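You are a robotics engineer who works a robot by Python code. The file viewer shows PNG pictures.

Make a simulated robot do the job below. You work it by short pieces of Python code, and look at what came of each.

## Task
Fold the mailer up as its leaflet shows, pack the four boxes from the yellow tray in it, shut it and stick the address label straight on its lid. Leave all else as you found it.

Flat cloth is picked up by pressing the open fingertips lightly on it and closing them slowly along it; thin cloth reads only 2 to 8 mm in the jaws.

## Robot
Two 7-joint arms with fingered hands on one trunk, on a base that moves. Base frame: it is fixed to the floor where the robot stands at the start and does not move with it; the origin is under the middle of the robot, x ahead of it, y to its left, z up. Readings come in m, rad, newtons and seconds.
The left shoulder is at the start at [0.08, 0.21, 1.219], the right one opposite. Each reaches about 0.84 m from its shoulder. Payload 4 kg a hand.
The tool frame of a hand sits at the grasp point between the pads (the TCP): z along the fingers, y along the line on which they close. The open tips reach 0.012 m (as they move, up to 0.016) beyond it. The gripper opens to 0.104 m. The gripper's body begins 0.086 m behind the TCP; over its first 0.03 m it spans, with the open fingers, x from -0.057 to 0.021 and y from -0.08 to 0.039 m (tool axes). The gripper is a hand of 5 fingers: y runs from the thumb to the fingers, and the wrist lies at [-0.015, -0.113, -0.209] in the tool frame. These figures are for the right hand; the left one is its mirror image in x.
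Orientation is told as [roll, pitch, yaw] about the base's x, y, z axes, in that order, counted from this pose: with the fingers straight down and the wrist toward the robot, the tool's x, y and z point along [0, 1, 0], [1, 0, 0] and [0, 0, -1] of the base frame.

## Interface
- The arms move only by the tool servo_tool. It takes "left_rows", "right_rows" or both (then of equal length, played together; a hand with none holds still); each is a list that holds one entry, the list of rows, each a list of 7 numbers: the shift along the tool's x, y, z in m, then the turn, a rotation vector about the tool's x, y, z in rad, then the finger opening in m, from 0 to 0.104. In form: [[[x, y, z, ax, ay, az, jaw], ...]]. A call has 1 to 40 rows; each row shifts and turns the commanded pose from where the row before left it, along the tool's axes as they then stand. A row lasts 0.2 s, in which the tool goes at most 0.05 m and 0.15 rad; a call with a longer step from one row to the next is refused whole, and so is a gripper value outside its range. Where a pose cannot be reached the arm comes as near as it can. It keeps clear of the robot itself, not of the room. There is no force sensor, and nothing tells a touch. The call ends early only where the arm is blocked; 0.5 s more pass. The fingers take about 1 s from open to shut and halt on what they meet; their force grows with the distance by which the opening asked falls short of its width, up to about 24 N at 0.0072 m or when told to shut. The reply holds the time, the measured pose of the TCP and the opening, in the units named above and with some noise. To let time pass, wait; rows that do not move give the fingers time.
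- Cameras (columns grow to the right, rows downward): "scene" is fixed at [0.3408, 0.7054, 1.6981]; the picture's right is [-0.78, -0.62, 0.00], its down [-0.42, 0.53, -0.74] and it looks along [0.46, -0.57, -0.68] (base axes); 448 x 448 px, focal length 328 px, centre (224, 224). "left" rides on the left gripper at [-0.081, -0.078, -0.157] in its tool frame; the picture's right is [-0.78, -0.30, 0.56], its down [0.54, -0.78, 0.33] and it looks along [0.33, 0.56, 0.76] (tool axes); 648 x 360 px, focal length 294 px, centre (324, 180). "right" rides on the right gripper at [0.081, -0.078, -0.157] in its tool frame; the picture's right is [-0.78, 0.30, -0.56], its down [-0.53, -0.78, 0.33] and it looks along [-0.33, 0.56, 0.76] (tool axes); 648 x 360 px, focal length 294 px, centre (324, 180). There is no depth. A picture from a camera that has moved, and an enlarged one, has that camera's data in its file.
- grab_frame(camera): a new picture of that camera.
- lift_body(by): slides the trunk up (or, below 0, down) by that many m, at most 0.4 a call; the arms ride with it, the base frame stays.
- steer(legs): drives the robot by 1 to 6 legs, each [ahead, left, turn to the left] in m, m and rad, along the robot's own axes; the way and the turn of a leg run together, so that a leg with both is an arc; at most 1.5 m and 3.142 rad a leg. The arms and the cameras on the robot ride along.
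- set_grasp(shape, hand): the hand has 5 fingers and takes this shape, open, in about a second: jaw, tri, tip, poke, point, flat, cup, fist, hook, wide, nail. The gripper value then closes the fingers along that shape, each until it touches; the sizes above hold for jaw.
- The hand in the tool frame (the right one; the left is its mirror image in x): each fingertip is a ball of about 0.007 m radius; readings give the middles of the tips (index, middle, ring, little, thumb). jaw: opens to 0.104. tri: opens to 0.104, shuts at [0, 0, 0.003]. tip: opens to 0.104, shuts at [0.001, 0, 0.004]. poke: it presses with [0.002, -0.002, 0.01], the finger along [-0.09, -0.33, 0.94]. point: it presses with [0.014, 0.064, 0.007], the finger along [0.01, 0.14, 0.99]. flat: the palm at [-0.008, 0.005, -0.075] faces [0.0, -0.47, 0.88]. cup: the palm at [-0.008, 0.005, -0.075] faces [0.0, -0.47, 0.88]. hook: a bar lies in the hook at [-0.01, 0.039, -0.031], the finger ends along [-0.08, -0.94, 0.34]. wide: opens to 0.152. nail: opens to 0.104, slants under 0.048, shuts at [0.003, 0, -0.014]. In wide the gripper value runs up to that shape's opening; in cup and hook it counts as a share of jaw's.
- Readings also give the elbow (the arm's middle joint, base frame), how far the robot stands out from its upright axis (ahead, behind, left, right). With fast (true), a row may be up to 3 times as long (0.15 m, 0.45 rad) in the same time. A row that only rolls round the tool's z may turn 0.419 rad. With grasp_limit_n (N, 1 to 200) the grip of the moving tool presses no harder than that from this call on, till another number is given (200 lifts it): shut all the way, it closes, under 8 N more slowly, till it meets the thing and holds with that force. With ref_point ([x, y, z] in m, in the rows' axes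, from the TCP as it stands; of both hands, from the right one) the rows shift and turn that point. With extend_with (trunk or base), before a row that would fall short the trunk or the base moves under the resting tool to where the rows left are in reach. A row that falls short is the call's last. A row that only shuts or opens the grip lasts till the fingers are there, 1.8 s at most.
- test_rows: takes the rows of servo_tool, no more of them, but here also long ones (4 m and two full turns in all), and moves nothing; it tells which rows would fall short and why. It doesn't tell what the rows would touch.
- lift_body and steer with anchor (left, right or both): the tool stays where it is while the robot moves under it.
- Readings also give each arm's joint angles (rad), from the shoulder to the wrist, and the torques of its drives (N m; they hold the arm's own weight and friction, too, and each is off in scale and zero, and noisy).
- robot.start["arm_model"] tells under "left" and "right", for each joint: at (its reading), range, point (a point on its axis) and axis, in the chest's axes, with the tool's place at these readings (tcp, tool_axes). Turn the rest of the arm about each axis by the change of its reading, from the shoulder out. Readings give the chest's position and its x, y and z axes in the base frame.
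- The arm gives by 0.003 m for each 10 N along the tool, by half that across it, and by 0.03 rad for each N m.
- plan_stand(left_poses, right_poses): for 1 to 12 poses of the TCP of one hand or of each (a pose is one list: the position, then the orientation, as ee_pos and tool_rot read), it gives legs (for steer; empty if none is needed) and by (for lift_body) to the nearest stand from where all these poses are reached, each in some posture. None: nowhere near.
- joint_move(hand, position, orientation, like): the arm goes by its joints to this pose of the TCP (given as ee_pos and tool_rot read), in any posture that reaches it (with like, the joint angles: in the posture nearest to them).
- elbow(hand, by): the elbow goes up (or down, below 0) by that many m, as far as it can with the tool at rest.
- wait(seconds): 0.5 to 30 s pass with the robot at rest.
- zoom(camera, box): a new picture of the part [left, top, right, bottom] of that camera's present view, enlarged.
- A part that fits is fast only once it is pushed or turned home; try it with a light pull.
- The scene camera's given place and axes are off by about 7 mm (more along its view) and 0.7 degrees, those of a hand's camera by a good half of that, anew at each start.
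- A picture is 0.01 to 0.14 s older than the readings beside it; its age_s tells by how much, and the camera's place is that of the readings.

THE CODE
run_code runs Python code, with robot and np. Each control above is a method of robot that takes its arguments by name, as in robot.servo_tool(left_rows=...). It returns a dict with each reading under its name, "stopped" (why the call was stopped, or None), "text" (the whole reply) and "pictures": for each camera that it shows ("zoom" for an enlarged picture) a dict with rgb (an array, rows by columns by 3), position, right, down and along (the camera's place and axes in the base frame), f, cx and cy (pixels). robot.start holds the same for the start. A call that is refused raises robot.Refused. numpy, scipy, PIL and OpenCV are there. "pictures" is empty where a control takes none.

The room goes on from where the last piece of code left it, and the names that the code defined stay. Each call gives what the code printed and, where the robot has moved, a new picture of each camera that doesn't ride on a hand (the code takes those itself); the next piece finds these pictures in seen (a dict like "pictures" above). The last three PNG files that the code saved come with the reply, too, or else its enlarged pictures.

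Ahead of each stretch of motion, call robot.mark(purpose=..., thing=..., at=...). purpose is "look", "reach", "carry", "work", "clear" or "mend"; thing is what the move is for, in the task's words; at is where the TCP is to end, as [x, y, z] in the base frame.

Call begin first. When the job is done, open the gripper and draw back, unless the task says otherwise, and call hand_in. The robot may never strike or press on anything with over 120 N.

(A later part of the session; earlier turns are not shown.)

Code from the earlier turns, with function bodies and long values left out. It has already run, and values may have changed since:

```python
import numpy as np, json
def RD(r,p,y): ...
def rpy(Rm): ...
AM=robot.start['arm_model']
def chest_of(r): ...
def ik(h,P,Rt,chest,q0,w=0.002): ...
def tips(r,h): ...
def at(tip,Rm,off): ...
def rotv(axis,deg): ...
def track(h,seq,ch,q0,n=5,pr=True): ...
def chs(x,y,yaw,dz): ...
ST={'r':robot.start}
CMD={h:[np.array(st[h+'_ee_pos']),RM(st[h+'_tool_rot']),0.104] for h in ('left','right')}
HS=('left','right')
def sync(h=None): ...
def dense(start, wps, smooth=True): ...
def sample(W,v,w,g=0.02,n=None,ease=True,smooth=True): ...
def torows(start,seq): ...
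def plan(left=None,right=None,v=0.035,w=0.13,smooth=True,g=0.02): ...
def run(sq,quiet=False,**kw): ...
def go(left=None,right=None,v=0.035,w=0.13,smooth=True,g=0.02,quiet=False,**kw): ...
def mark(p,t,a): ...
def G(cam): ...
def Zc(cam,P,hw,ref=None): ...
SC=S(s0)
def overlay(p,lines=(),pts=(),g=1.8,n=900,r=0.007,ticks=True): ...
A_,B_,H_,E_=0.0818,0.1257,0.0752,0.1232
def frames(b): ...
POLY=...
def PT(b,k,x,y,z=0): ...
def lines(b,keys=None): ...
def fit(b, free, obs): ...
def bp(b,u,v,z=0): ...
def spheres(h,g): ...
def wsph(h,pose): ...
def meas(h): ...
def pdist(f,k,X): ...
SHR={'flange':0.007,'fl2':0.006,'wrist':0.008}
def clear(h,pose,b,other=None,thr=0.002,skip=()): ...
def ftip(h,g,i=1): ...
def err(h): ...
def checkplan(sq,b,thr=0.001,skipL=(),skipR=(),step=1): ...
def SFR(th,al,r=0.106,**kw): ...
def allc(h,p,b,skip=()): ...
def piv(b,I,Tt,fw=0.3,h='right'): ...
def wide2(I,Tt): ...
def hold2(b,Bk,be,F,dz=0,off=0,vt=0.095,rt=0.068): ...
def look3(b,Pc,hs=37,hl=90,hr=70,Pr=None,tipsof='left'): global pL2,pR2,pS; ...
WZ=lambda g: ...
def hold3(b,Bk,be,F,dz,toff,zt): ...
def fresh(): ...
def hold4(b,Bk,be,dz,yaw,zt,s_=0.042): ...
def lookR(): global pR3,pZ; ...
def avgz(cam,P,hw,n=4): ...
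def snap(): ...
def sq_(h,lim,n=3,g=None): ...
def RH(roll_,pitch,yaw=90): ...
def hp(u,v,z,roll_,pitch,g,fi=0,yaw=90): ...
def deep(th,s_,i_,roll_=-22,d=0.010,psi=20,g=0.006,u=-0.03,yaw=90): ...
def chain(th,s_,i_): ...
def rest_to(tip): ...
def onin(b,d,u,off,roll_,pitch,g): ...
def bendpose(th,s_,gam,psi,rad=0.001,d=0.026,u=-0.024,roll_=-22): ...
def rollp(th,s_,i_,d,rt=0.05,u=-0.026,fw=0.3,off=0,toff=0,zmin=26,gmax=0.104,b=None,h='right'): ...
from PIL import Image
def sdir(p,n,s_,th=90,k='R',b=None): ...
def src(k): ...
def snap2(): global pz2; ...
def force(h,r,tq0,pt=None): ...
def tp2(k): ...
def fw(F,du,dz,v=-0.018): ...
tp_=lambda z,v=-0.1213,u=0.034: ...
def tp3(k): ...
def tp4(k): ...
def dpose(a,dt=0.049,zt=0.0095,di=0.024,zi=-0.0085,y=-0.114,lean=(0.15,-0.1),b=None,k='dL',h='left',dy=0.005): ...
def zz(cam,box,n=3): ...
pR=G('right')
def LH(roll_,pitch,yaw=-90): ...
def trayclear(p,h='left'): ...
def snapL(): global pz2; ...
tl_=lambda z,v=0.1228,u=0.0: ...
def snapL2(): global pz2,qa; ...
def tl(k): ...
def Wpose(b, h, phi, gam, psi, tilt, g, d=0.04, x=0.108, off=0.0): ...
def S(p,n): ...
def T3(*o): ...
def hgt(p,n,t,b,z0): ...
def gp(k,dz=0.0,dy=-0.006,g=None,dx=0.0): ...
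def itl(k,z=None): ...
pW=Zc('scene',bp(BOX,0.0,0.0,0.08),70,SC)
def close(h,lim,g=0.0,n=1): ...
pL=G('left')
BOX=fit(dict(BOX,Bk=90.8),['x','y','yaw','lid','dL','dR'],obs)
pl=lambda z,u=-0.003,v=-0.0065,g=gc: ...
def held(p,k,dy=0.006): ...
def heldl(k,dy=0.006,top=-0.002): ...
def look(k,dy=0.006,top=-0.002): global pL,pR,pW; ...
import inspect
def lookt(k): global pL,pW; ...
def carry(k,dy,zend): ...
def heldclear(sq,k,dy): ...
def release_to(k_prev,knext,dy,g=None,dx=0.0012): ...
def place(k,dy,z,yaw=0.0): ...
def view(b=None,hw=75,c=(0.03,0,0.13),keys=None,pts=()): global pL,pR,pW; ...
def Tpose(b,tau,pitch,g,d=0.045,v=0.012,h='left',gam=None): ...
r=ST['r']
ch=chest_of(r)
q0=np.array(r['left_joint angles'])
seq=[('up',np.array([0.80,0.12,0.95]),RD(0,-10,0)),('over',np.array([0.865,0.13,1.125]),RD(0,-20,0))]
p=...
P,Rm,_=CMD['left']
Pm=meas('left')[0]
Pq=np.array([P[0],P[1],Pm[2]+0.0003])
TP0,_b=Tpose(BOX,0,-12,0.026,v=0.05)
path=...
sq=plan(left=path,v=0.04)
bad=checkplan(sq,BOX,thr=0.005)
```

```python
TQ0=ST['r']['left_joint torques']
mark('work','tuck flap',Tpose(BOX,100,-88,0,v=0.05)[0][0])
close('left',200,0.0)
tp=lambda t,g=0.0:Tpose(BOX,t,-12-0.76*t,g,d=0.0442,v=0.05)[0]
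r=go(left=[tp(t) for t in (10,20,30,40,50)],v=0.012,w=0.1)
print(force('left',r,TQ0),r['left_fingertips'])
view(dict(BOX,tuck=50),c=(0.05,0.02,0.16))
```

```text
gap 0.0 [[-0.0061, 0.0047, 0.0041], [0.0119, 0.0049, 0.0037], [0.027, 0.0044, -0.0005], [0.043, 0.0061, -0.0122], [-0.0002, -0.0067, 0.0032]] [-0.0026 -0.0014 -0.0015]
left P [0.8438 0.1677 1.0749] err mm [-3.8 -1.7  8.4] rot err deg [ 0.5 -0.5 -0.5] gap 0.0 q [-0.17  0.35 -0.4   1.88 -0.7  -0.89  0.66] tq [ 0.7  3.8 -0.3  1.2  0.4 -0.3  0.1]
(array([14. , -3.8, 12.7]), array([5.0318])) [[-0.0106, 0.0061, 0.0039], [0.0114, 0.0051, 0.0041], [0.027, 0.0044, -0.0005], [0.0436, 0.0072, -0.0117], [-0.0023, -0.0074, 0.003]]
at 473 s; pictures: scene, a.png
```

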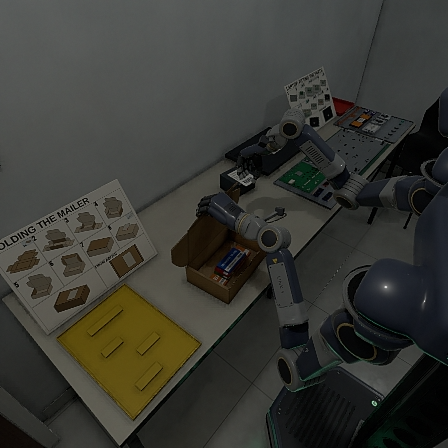

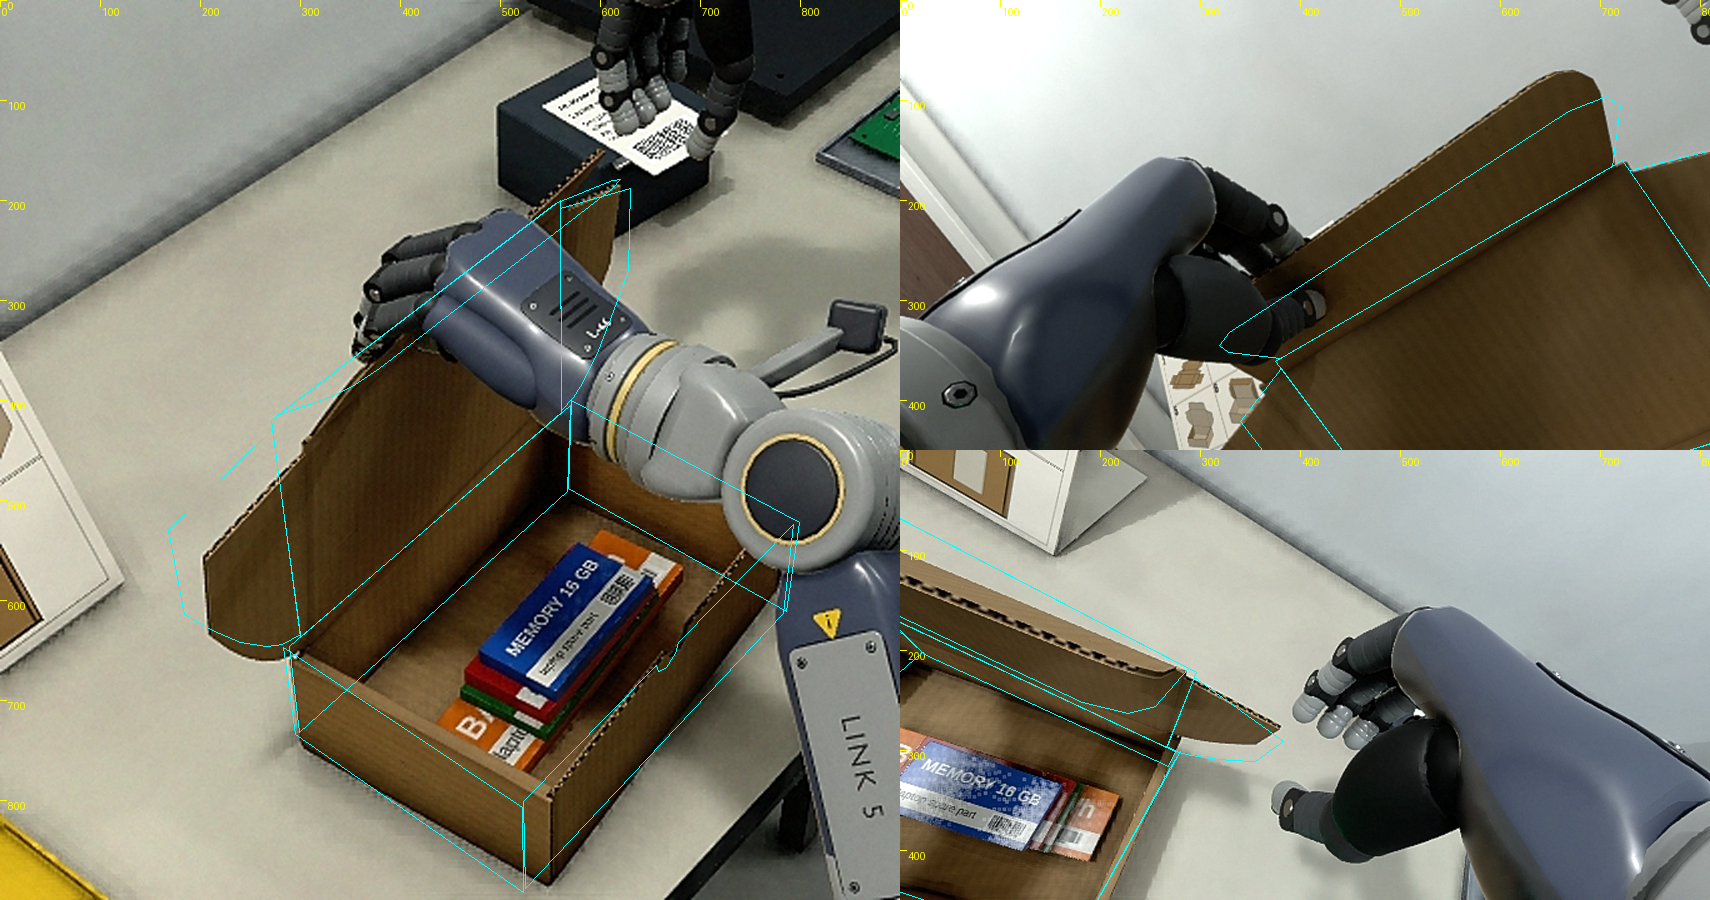

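```python
Image.fromarray(overlay(pW,[],[],n=1300,g=2.6)).save('a.png')
Image.fromarray(np.vstack([overlay(pL,[],[],n=1296,g=2.0),overlay(pR,[],[],n=1296,g=1.7)])).save('b.png')
print(tips(ST['r'],'left'))
```

```text
[[0.8506 0.157  1.077 ]
 [0.8503 0.179  1.0763]
 [0.8465 0.1946 1.0788]
 [0.8397 0.2112 1.0883]
 [0.8414 0.1655 1.0673]]
at 473 s; pictures: a.png, b.png
```

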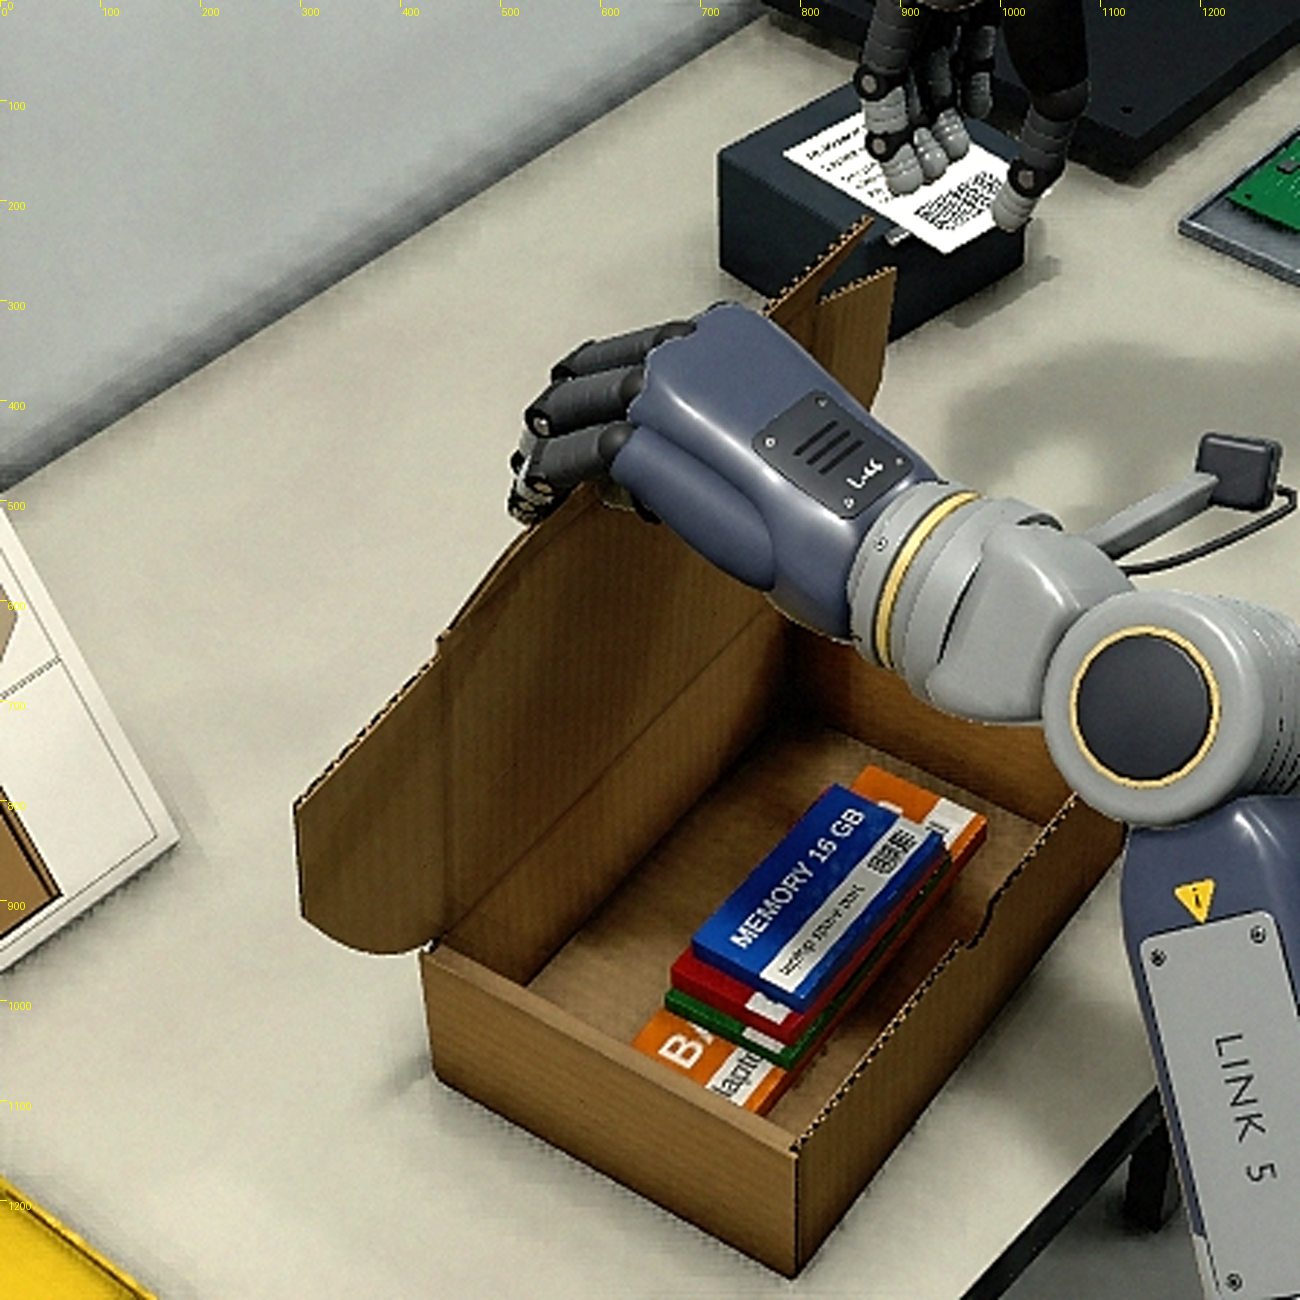

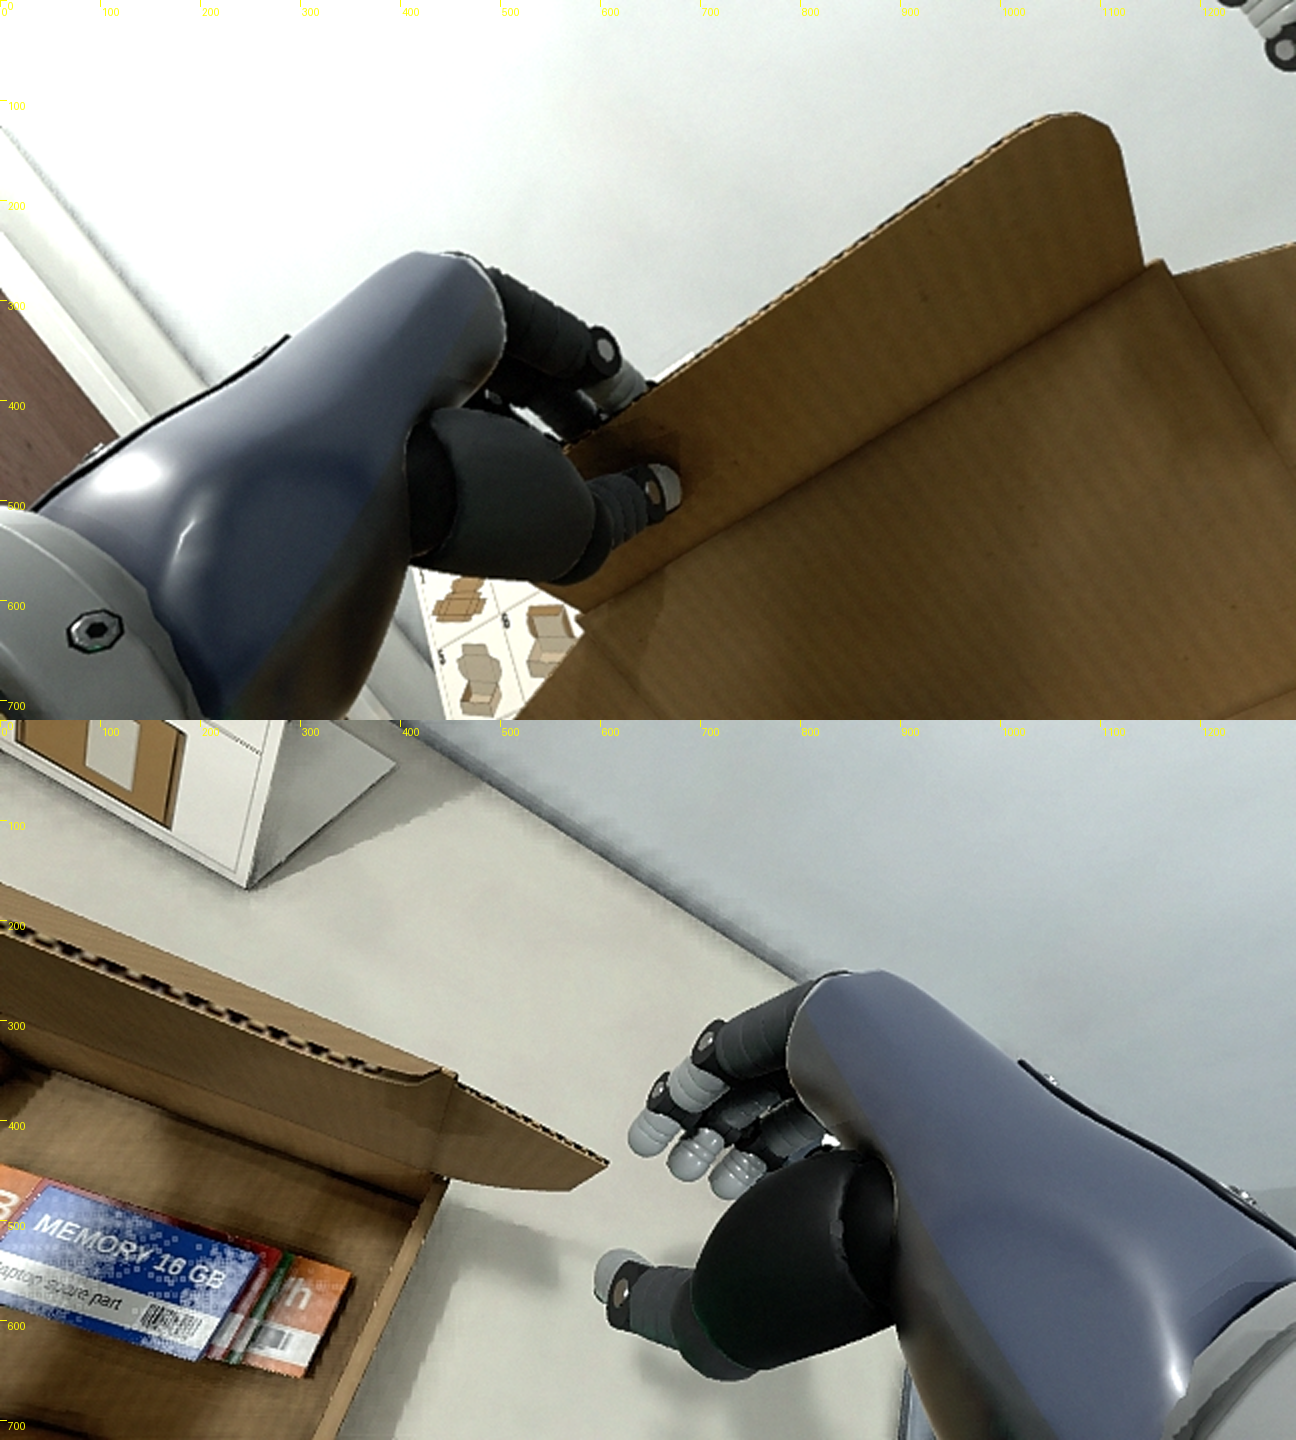

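```python
obs=[(pW,1300,795,1277,'base',-A_,B_),(pW,1300,440,1080,'base',A_,B_),(pW,1300,795,1150,'F',0.0752,-0.1232),(pW,1300,424,952,'oL',0.0757,-0.0827),
(pW,1300,441,640,'lid',0.159,0.1146),(pW,1300,297,805,'dL',0.066,-0.129),(pW,1300,303,913,'dL',0.066,-0.069),(pW,1300,893,268,'dR',0.066,0.129),
(pL,1296,1160,260,'lid',0.159,-0.1146),(pL,1296,1119,150,'tuck',0.05,-0.11),(pL,1296,1050,115,'tuck',0.069,-0.09),(pL,1296,580,615,'lid',0.159,0.1146),
(pR,1296,456,353,'lid',0.159,-0.1146),(pR,1296,608,443,'dR',0.066,0.129),(pR,1296,568,470,'dR',0.066,0.069),(pR,1296,447,461,'oR',0.0757,0.0827)]
print(PT(BOX,'F',0.0752,-0.1232),PT(BOX,'oL',0.0757,-0.0827),PT(BOX,'oR',0.0757,0.0827))
b1=fit(dict(BOX,tuck=30),['x','y','yaw','lid','tuck','tilt','roll'],obs)
b1=fit(dict(BOX,tuck=30),['x','y','yaw','lid','tuck'],obs)
f=np.linalg.inv(frames(b1)['tuck']); print([(f@np.r_[t,1])[:3].round(4) for t in tips(ST['r'],'left')])
view(b1,c=(0.05,0.02,0.16))
```

```text
[0.7192 0.2427 0.8762] [0.8826 0.2458 0.8767] [ 0.8824 -0.007   0.8767]
{'x': 0.8023, 'y': 0.1167, 'yaw': 5.4779, 'lid': 2.5382, 'tuck': 30.5481, 'tilt': 0.8863, 'roll': 0.4086} res mm [1.8 0.7 1.9 0.6 0.9 0.7 2.  1.3 1.9 1.3 5.4 1.2 3.1 2.5 2.  3.2]
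{'x': 0.8018, 'y': 0.1153, 'yaw': 5.2183, 'lid': 3.4053, 'tuck': 30.3564} res mm [0.9 0.5 1.  0.8 0.7 1.1 2.6 1.3 2.  0.7 6.3 0.6 3.1 2.7 2.6 3.7]
[array([ 0.0443,  0.0371, -0.0102]), array([ 0.0428,  0.059 , -0.0112]), array([ 0.0462,  0.0749, -0.0106]), array([ 0.0569,  0.0921, -0.0117]), array([0.041 , 0.0463, 0.0023])]
at 473 s; pictures: a.png
```

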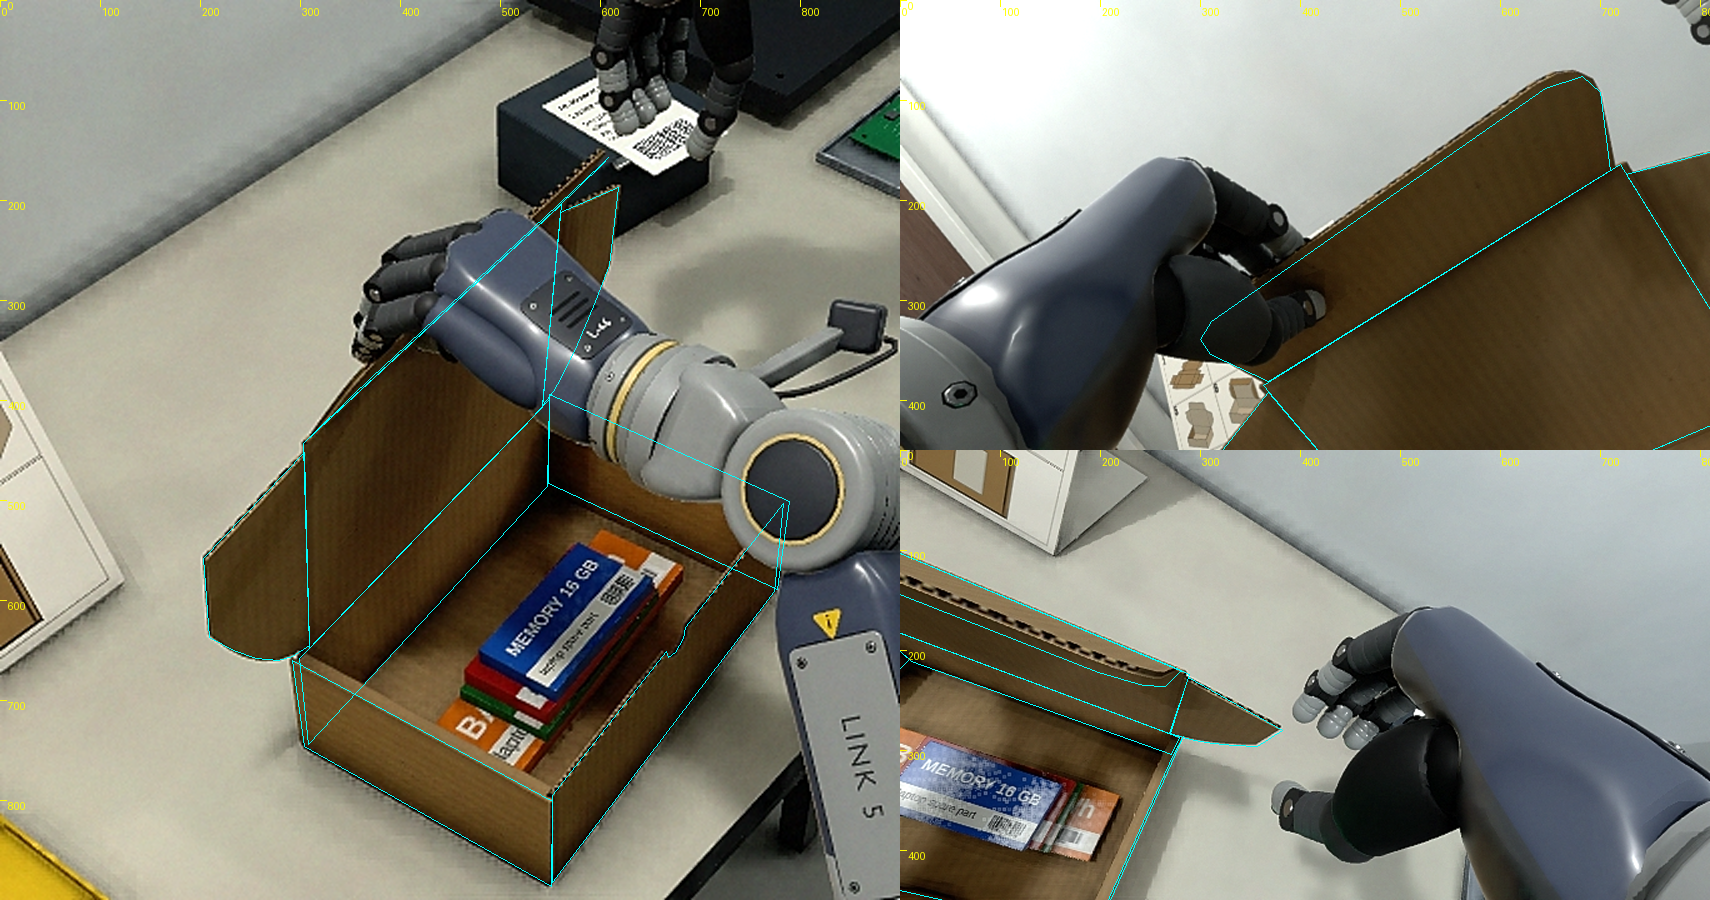

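```python
b2=dict(b1,lid=-1.5)
def tp(t,g=0.0):
    p=Tpose(b2,t,-12-0.76*t,g,d=0.043,v=0.048)[0]; Rm=RD(0,-12-0.76*t,0); return (p[0],Rm,g)
print(CMD['left'][0],[tp(t)[0].round(4) for t in (50,60,70,80,104)])
r=go(left=[tp(t) for t in (60,70,80)],v=0.012,w=0.1)
print(r['left_fingertips'])
view(dict(b2,tuck=75),c=(0.05,0.02,0.16))
```

```text
[0.8476 0.1694 1.0665] [array([0.8447, 0.1674, 1.0655]), array([0.8401, 0.167 , 1.059 ]), array([0.8366, 0.1667, 1.0518]), array([0.8344, 0.1665, 1.0442]), array([0.8347, 0.1665, 1.0252])]
left P [0.8326 0.1647 1.049 ] err mm [-1.8 -1.8  4.8] rot err deg [ 0.7 -0.6  0.1] gap 0.0 q [-0.15  0.11 -0.42  1.69 -1.86 -0.57  1.72] tq [ 0.1  3.7 -1.2  2.7  0.1  0.4  0.1]
[[-0.0079, 0.0058, 0.0042], [0.0105, 0.0053, 0.0032], [0.027, 0.0044, -0.0005], [0.0435, 0.0054, -0.0123], [0.0005, -0.0063, 0.0036]]
at 475 s; pictures: scene, a.png
```

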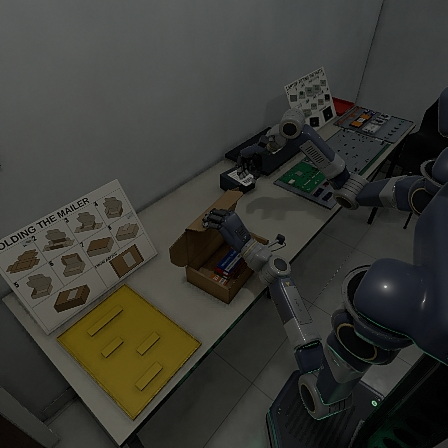

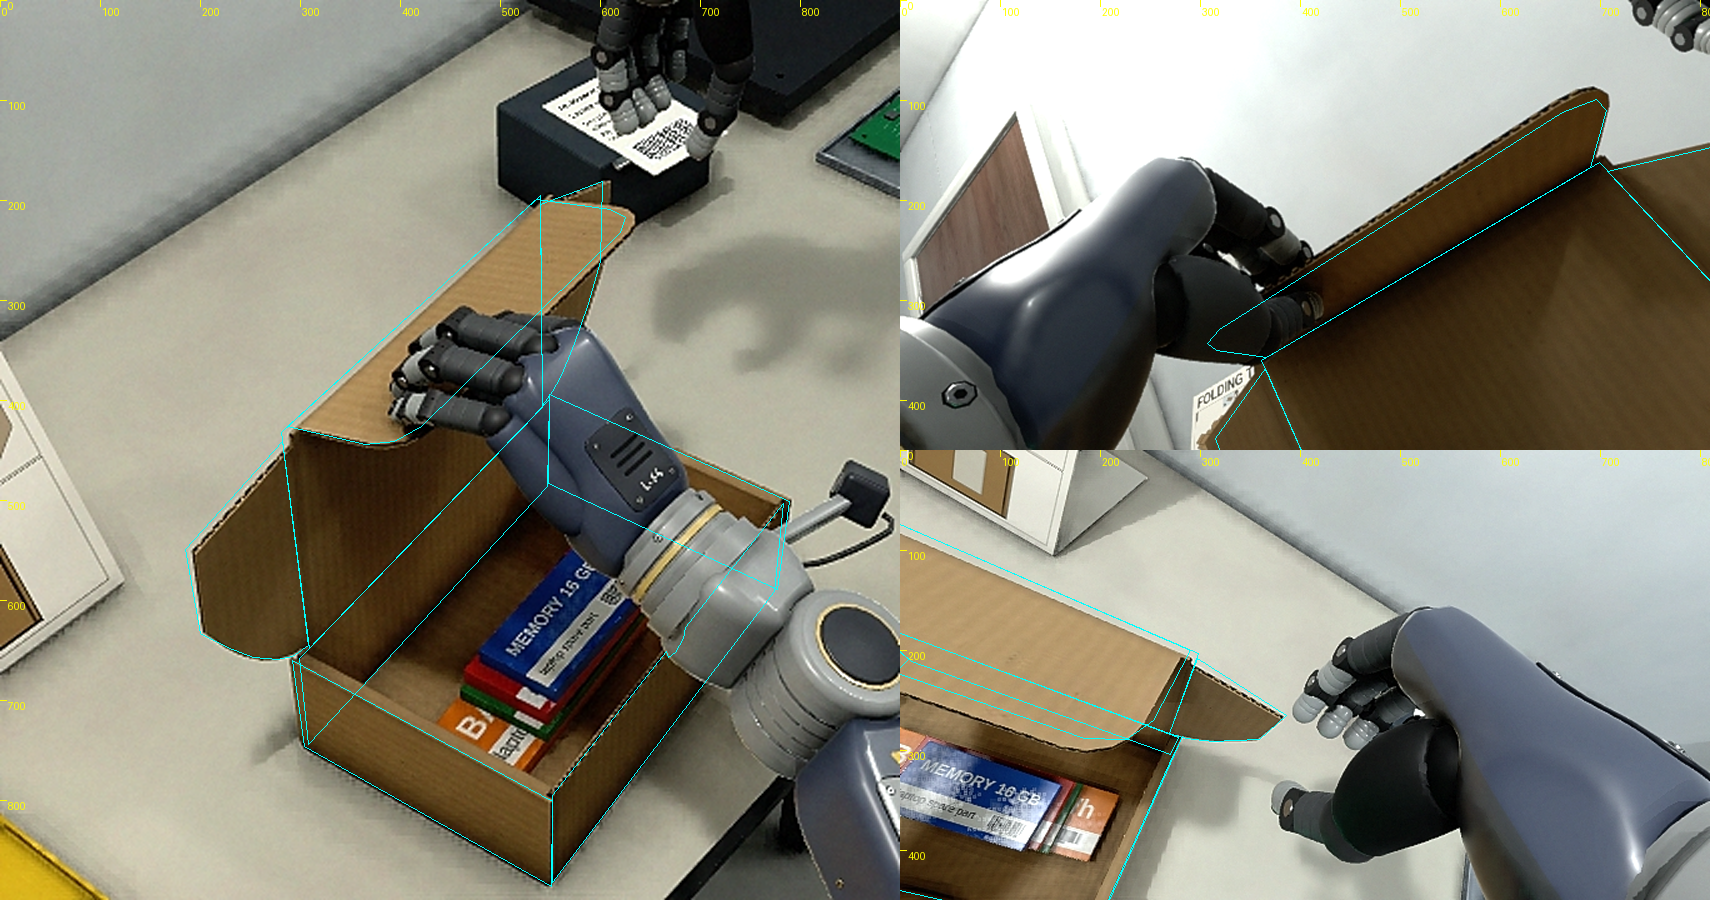

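```python
def tp(t,g=0.0,pit=None):
    pit=max(-12-0.76*t,-87) if pit is None else pit
    p=Tpose(b2,t,pit,g,d=0.043,v=0.048)[0]; return (p[0],RD(0,pit,0),g)
print(clear('left',tp(106),dict(b2,tuck=100),meas('right'),thr=0.02))
r=go(left=[tp(t) for t in (90,98,106)],v=0.012,w=0.1)
view(dict(b2,tuck=99,lid=0),c=(0.05,0.02,0.16))
```

```text
tuck:mtip -6
left P [0.8306 0.1654 1.0291] err mm [-4.4 -1.2  5.1] rot err deg [ 0.4 -0.8 -0.2] gap 0.0 q [-0.07  0.13 -0.49  1.41 -2.47 -0.83  2.35] tq [ 1.3  3.5 -0.5  2.9  0.2  0.5  0.1]
at 476 s; pictures: scene, a.png
```

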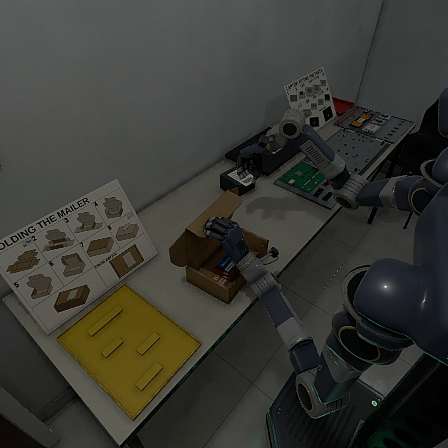

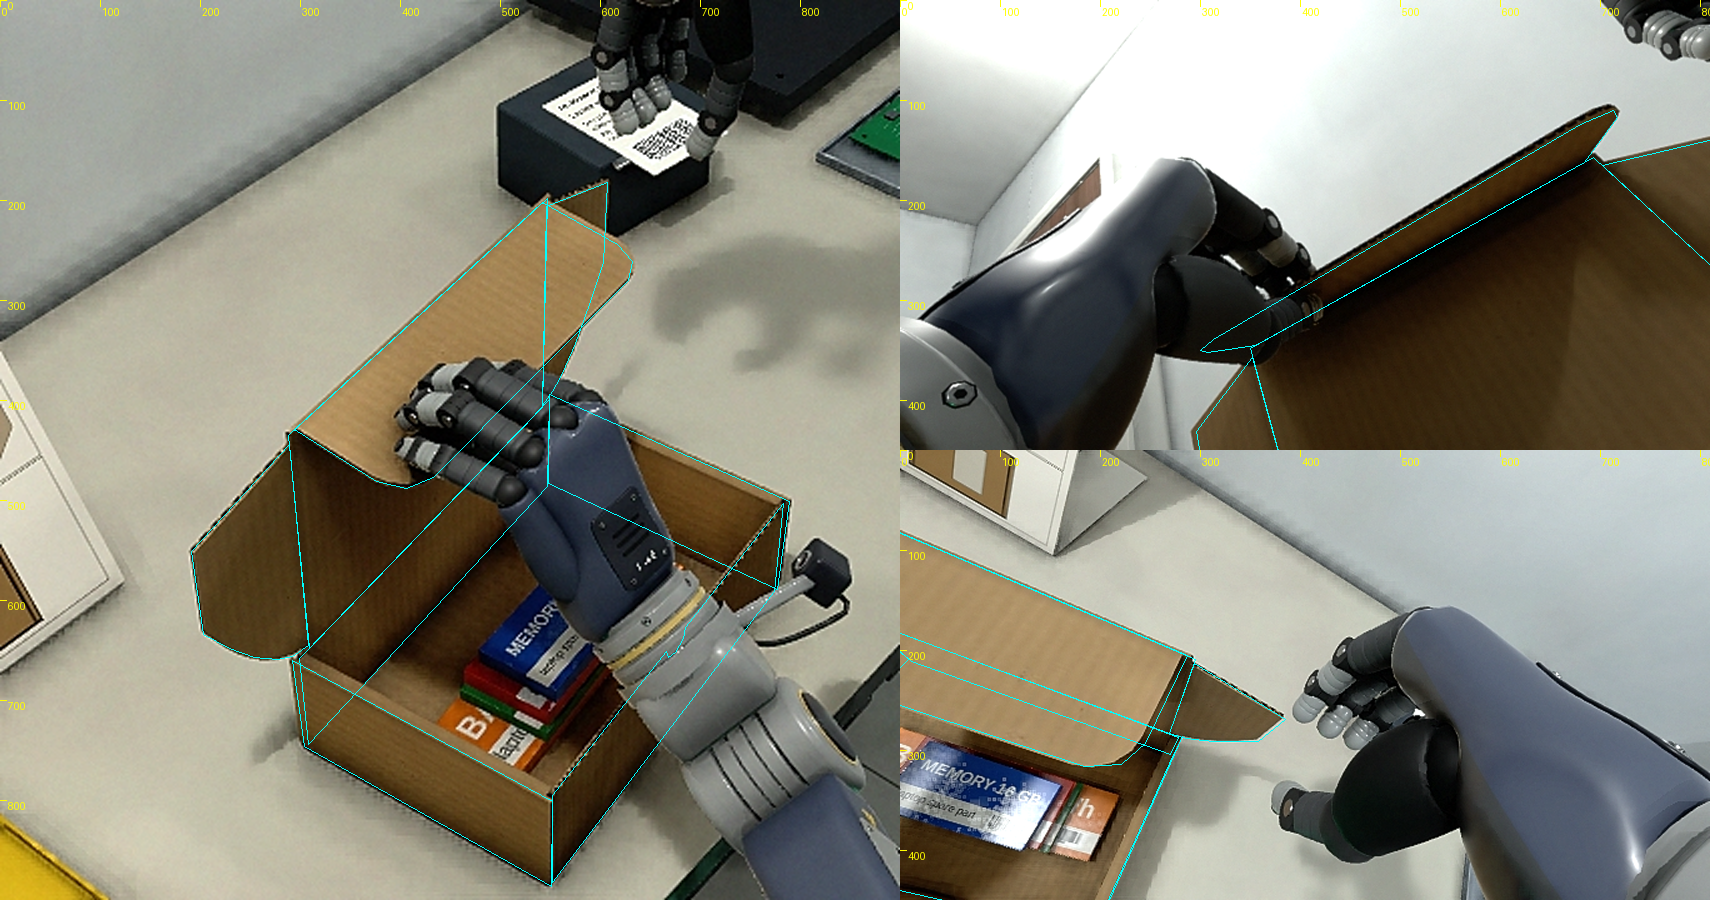

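```python
mark('clear','tuck flap',tp(62,0.03)[0])
sq=plan(left=[tp(t) for t in (92,80,70)],v=0.014,w=0.12)
sq['left']+=[tp(66,0.012),tp(62,0.03)]
r=run(sq)
view(dict(b2,tuck=55,lid=0),c=(0.05,0.02,0.16))
```

```text
left P [0.8364 0.1665 1.0577] err mm [-2.9 -0.5  0.1] rot err deg [ 0.2 -0.   0.1] gap 0.0159 q [-0.2   0.2  -0.38  1.83 -1.06 -0.67  0.96] tq [ 1.1  6.7 -0.5  6.5 -0.9  0.8 -0. ]
at 479 s; pictures: scene, a.png
```

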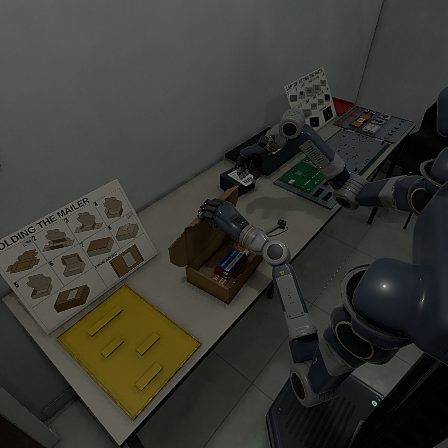

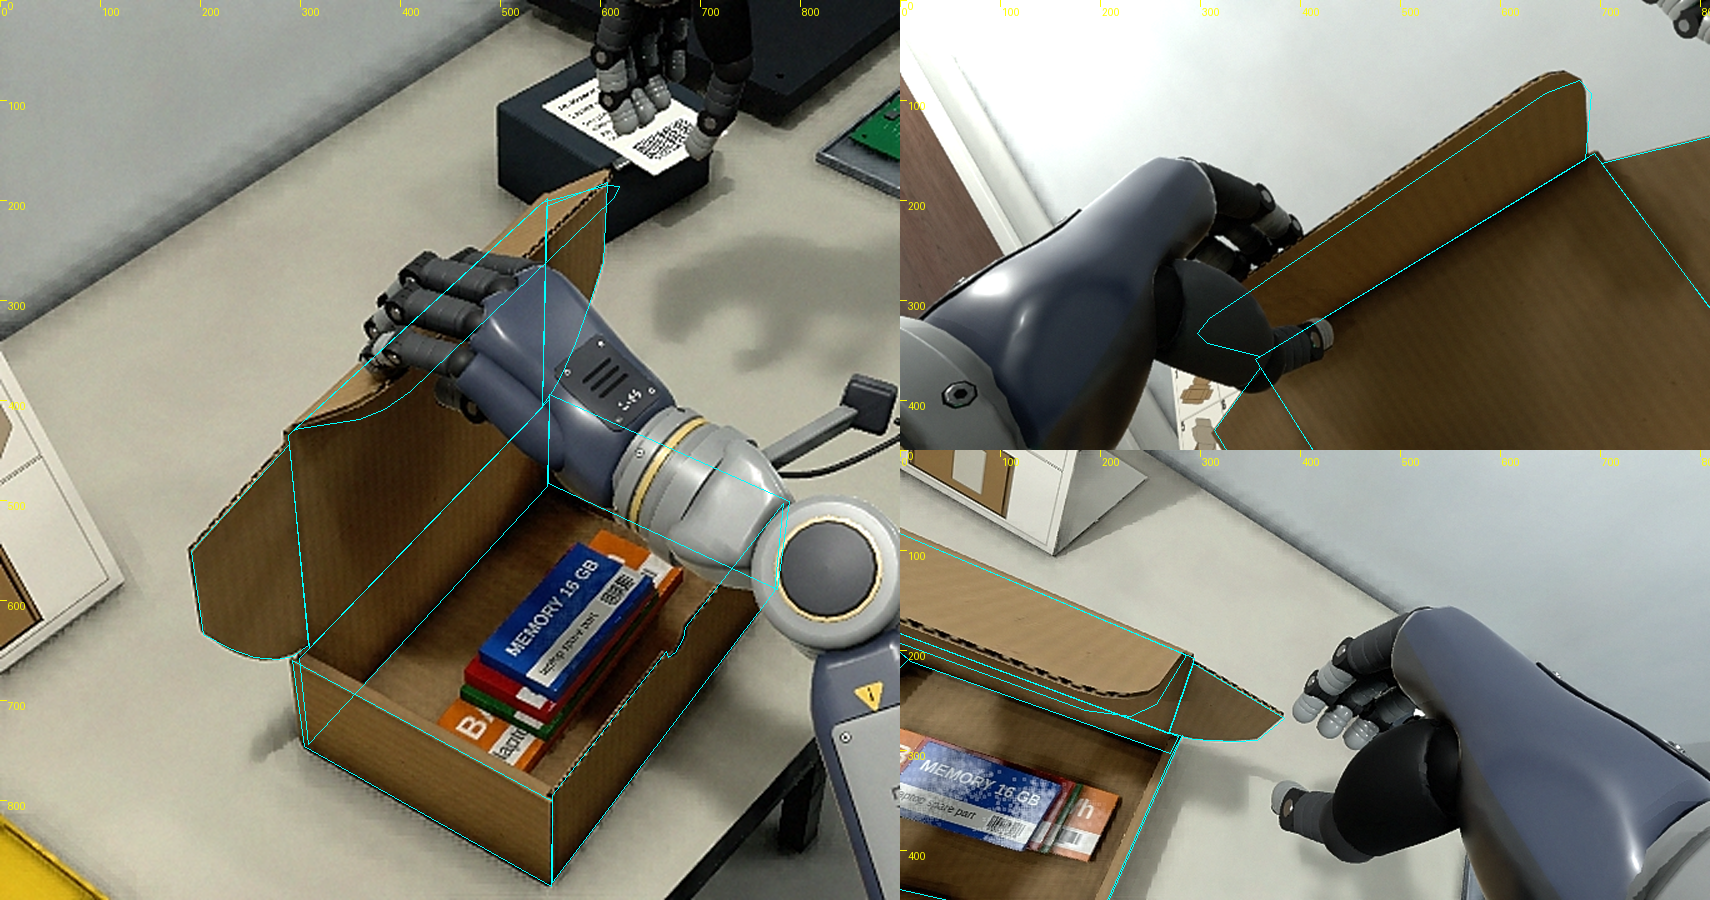

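```python
BOX=dict(b2,tuck=43,lid=0.0)
def W2(b,h,phi,gam,psi,t,g,gh=None,to=0,d=0.04,x=0.108,off=0.0):
    # index tip on the dust flap's outer face; psi: hand yaw, t: lean in the pinch plane, to: lean outward, gh: hand's share of the lid angle
    sg=1 if h=='left' else -1; k='dL' if sg>0 else 'dR'; gh=gam if gh is None else gh
    bb=dict(b,**{k:phi,'lid':gam+90-b['Bk']}); f=frames(bb)[k]
    I=(f@np.array([d,-sg*x,-0.0085-off,1]))[:3]
    Rm=rotv([0,0,1],b['yaw'])@rotv([0,1,0],-gh)@rotv([1,0,0],-sg*to)@rotv([0,0,1],sg*psi)@RD(-sg*t,0,0)
    return (at(I,Rm,ftip(h,g,0)),Rm,g),bb
def clr2(h,pose,b,other,thr=0.008,skipn=('itip',)):
    sp=[s for s in wsph(h,pose)]; X=np.array([c for n,c,r in sp]); Rr=np.array([r-SHR.get(n,0) for n,c,r in sp]); f=frames(b); out=[]
    for k in POLY:
        d=pdist(f,k,X)-Rr
        for i in np.argsort(d)[:3]:
            if d[i]<thr and not (k in('dL','dR') and sp[i][0] in skipn): out.append('%s:%s %.0f'%(k,sp[i][0],d[i]*1000))
    c=clear(h,pose,b,other,thr=thr,skip=tuple(POLY))
    return ', '.join(out)+' '+c
r=ST['r']; ch=chest_of(r)
WS=[(0,0,0,15,0.03,None,0),(0,0,5,15,0.0,None,0),(28,0,30,22,0.0,None,0),(55,0,50,28,0.0,None,5),(65,0,48,28,0.02,None,8),(80,0,46,28,0.03,None,10),(98,0,44,28,0.036,None,12),(98,25,44,28,0.036,8,12),(98,50,44,28,0.036,16,12)]
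for h in HS:
    seq=[]
    for w in WS:
        p,bb=W2(BOX,h,*w); po,_=W2(BOX,'left' if h=='right' else 'right',*w); seq.append((str(w[:3]),p[0],p[1]))
        if h=='left': print(w,p[0].round(3),np.degrees(rpy(p[1])).round(0),clr2(h,p,dict(bb,dR=w[0]),po))
    print(track(h,seq,ch,np.array([0.1,0.75,-0.17,1.55,0.1,-1.55,0.0]) if h=='left' else np.array(r['right_joint angles']),pr=False))
```

```text
(0, 0, 0, 15, 0.03, None, 0) [0.854 0.282 0.986] [-15.   0.   5.] dL:mtip 0, dL:rtip 3 
(0, 0, 5, 15, 0.0, None, 0) [0.869 0.283 0.986] [-15.   0.  10.] dL:mtip -1, dL:ttip -1 
(28, 0, 30, 22, 0.0, None, 0) [0.847 0.277 0.985] [-22.   0.  35.] dL:ttip -1, dL:mtip -0 
(55, 0, 50, 28, 0.0, None, 5) [0.832 0.262 0.985] [-31.   4.  55.] dL:ttip -2, dL:mtip 1 
(65, 0, 48, 28, 0.02, None, 8) [0.821 0.249 0.986] [-33.   6.  53.] dL:mtip 3, dL:rtip 8 
(80, 0, 46, 28, 0.03, None, 10) [0.813 0.236 0.986] [-35.   7.  51.] dL:mtip 7 
(98, 0, 44, 28, 0.036, None, 12) [0.809 0.222 0.987] [-37.   8.  49.]  
(98, 25, 44, 28, 0.036, 8, 12) [0.768 0.218 0.956] [-42.   2.  48.]  
(98, 50, 44, 28, 0.036, 16, 12) [0.742 0.216 0.911] [-48.  -3.  48.]  
['(0, 0, 0) 0.000 m0.42(j6)', '(0, 0, 5) 0.000 m0.42(j6)', '(28, 0, 30) 0.000 m0.43(j6)', '(55, 0, 50) 0.000 m0.39(j6)', '(65, 0, 48) 0.000 m0.39(j6)', '(80, 0, 46) 0.000 m0.39(j6)', '(98, 0, 44) 0.000 m0.40(j6)', '(98, 25, 44) 0.000 m0.46(j6)', '(98, 50, 44) 0.000 m0.53(j4)']
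['(0, 0, 0) 0.000 m0.40(j6)', '(0, 0, 5) 0.000 m0.60(j6)', '(28, 0, 30) 0.000 m0.54(j6)', '(55, 0, 50) 0.000 m0.47(j6)', '(65, 0, 48) 0.000 m0.47(j6)', '(80, 0, 46) 0.000 m0.47(j6)', '(98, 0, 44) 0.000 m0.48(j6)', '(98, 25, 44) 0.000 m0.53(j6)', '(98, 50, 44) 0.000 m0.57(j4)']
at 479 s; pictures: none, as the robot has not moved
```

```python
SL,_=W2(BOX,'left',-8,0,-6,15,0.028,off=0.0125); SR,_=W2(BOX,'right',0,0,0,15,0.028,off=0.0125)
P,Rm,_=CMD['left']
lp=[(P+[-0.006,0,0.016],Rm,0.034),(P+[-0.03,0.008,0.046],RD(-1,-52,0),0.034),(np.array([0.80,0.262,1.105]),RD(-9,-25,0),0.032),(SL[0]-0.06*SL[1][:,2],SL[1],0.03),SL]
rp=[(SR[0]-0.055*SR[1][:,2],SR[1],0.03),SR]
print(SL[0],SR[0])
sq=plan(left=lp,right=rp,v=0.03,w=0.12)
for i in range(len(sq['left'])):
    print(i,clr2('left',sq['left'][i],BOX,sq['right'][i],thr=0.005,skipn=()),'|',clr2('right',sq['right'][i],BOX,sq['left'][i],thr=0.005,skipn=()))
print(robot.test_rows(**{h+'_rows':[torows(CMD[h],sq[h])] for h in HS})['text'][:100])
```

```text
[0.8738 0.2827 0.986 ] [ 0.8969 -0.038   0.986 ]
0   |  
1   |  
2   |  
3   |  
4   |  
5   |  
6   |  
7   |  
8   |  
9   |  
10   |  
11   |  
12   |  
13   |  
every row is in reach
left fingertips at the last pose, as now bent (base frame): [[0.897, 0.274, 0.
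at 479 s; pictures: scene
```

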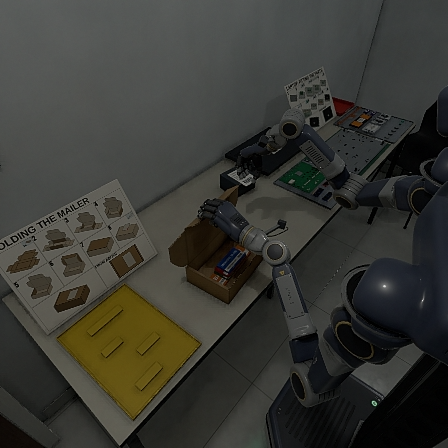

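```python
mark('reach','dust flaps',SL[0]); r=run(sq)
view(c=(0.05,0.0,0.15),hw=80)
```

```text
left P [0.8723 0.2826 0.988 ] err mm [-1.5 -0.1  2. ] rot err deg [ 0.  -0.   0.2] gap 0.0286 q [ 0.07  0.76 -0.04  1.47  0.26 -1.57  0.13] tq [ 1.2 12.5 -0.1  5.6  0.1  0.8 -0.1]
right P [ 0.8972 -0.0371  0.987 ] err mm [0.3 0.9 1. ] rot err deg [ 0.1 -0.2 -0.1] gap 0.0289 q [ 0.41  0.92 -0.59  1.32  0.64 -1.4   0.27] tq [ 0.1 14.6  1.8  3.4  0.1  1.1  0. ]
at 482 s; pictures: scene, a.png
```

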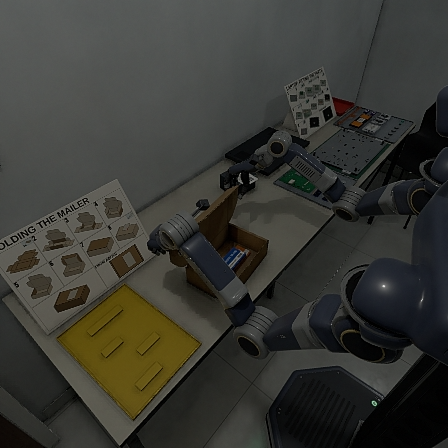

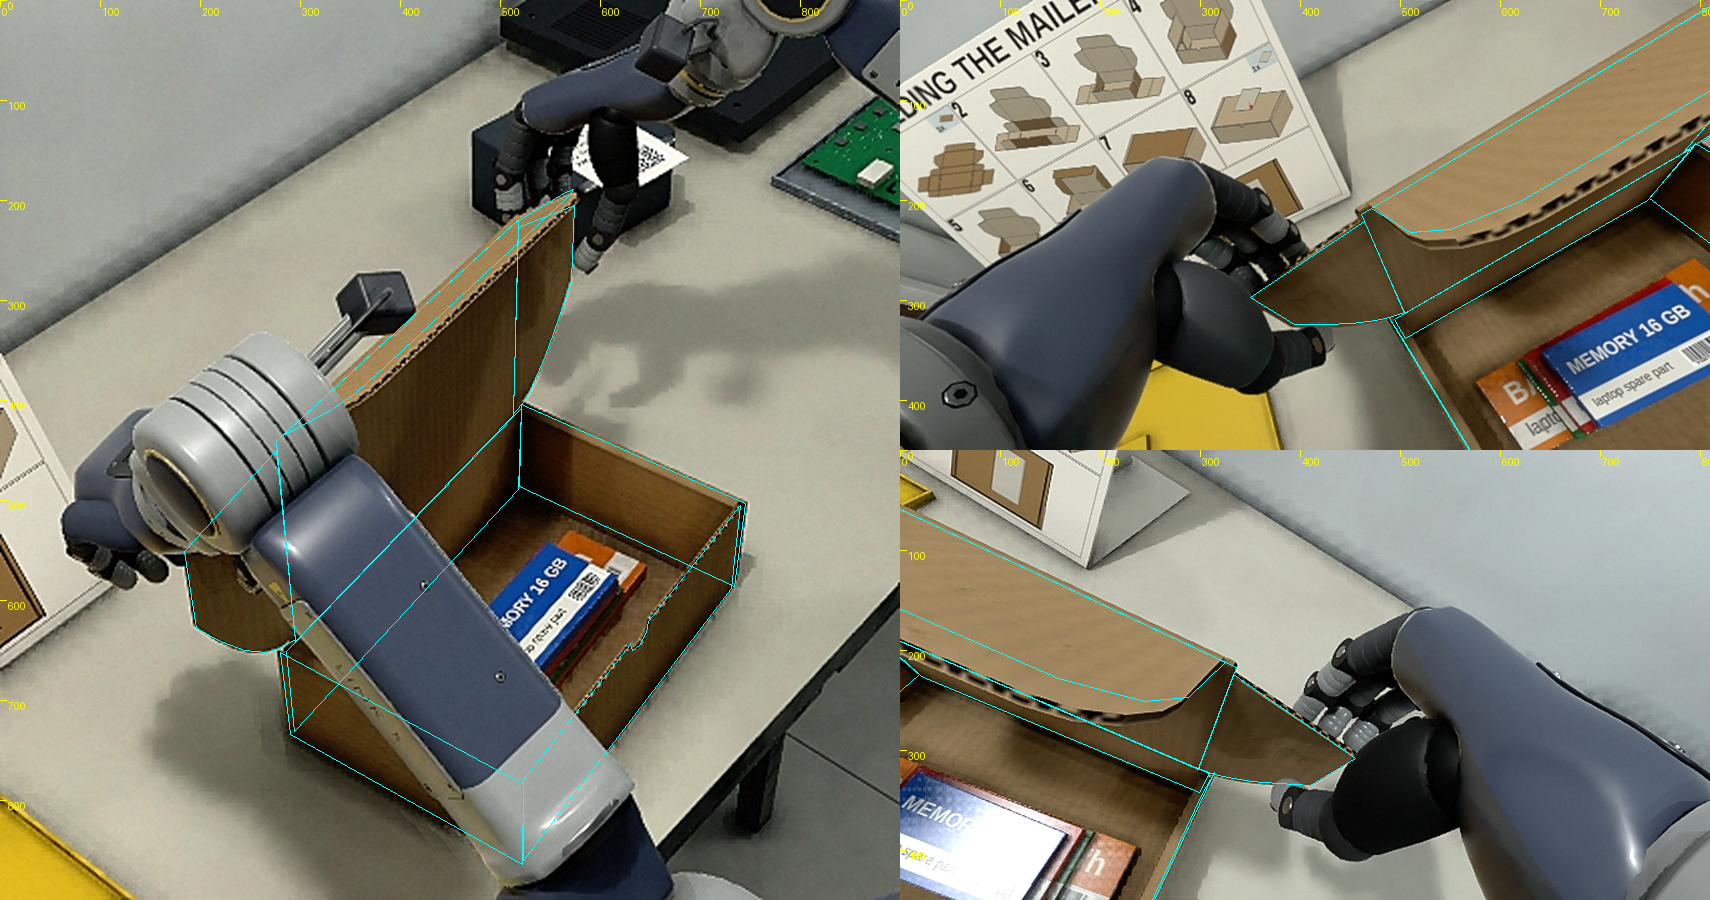

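```python
BOX['tuck']=51
mark('work','dust flaps',W2(BOX,'left',55,0,50,28,0.0,None,5)[0][0])
r=robot.servo_tool(left_rows=[[[0,0,0,0,0,0,0.0]]],right_rows=[[[0,0,0,0,0,0,0.0]]],grasp_limit_n=200); ST['r']=r
for h in HS: CMD[h][2]=0.0
print(r['left_fingertips'],r['right_fingertips'])
def Wseq(h,L): return [W2(BOX,h,*w)[0] for w in L]
L=[(12,0,16,18,0.0,None,0),(28,0,31,22,0.0,None,1),(43,0,42,25,0.0,None,3),(58,0,52,28,0.0,None,5)]
r=go(left=Wseq('left',L),right=Wseq('right',L),v=0.012,w=0.1)
print(r['left_fingertips'],r['right_fingertips'])
view(dict(BOX,dL=55,dR=55),c=(0.05,0.0,0.15),hw=80)
```

```text
[[-0.0131, 0.0036, 0.0028], [0.0125, 0.0055, 0.0052], [0.0275, -0.0036, -0.0021], [0.0424, 0.003, -0.0118], [-0.0006, -0.0064, 0.0036]] [[0.0065, 0.0061, 0.0045], [-0.0116, 0.0084, 0.0048], [-0.0269, 0.0021, 0.0013], [-0.0416, 0.0041, -0.0119], [-0.0002, -0.0044, 0.0033]]
left P [0.8284 0.2606 0.9849] err mm [-1.9  0.3  0.3] rot err deg [0.4 0.2 0.2] gap 0.0 q [-0.25  0.53 -0.03  1.78 -0.42 -1.65  1.3 ] tq [-0.4  9.9 -1.7  4.4  0.1  0.8  0.1]
right P [ 0.856  -0.0237  0.9861] err mm [-0.1 -1.6  1.5] rot err deg [-0.3 -0.1 -0.1] gap 0.0 q [ 0.27  0.65 -0.58  1.7  -0.01 -1.57  1.34] tq [-1.5 10.7  0.2  3.5  0.4  1.7  0.2]
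[[-0.0019, 0.0066, 0.0047], [0.0109, 0.0054, 0.0036], [0.0262, -0.0055, -0.0043], [0.0424, 0.003, -0.0118], [-0.0017, -0.0053, 0.002]] [[0.0063, 0.0059, 0.0044], [-0.011, 0.0109, 0.0037], [-0.0272, 0.0008, 0.0006], [-0.0416, 0.0041, -0.0119], [-0.0021, -0.0047, 0.0023]]
at 488 s; pictures: scene, a.png
```

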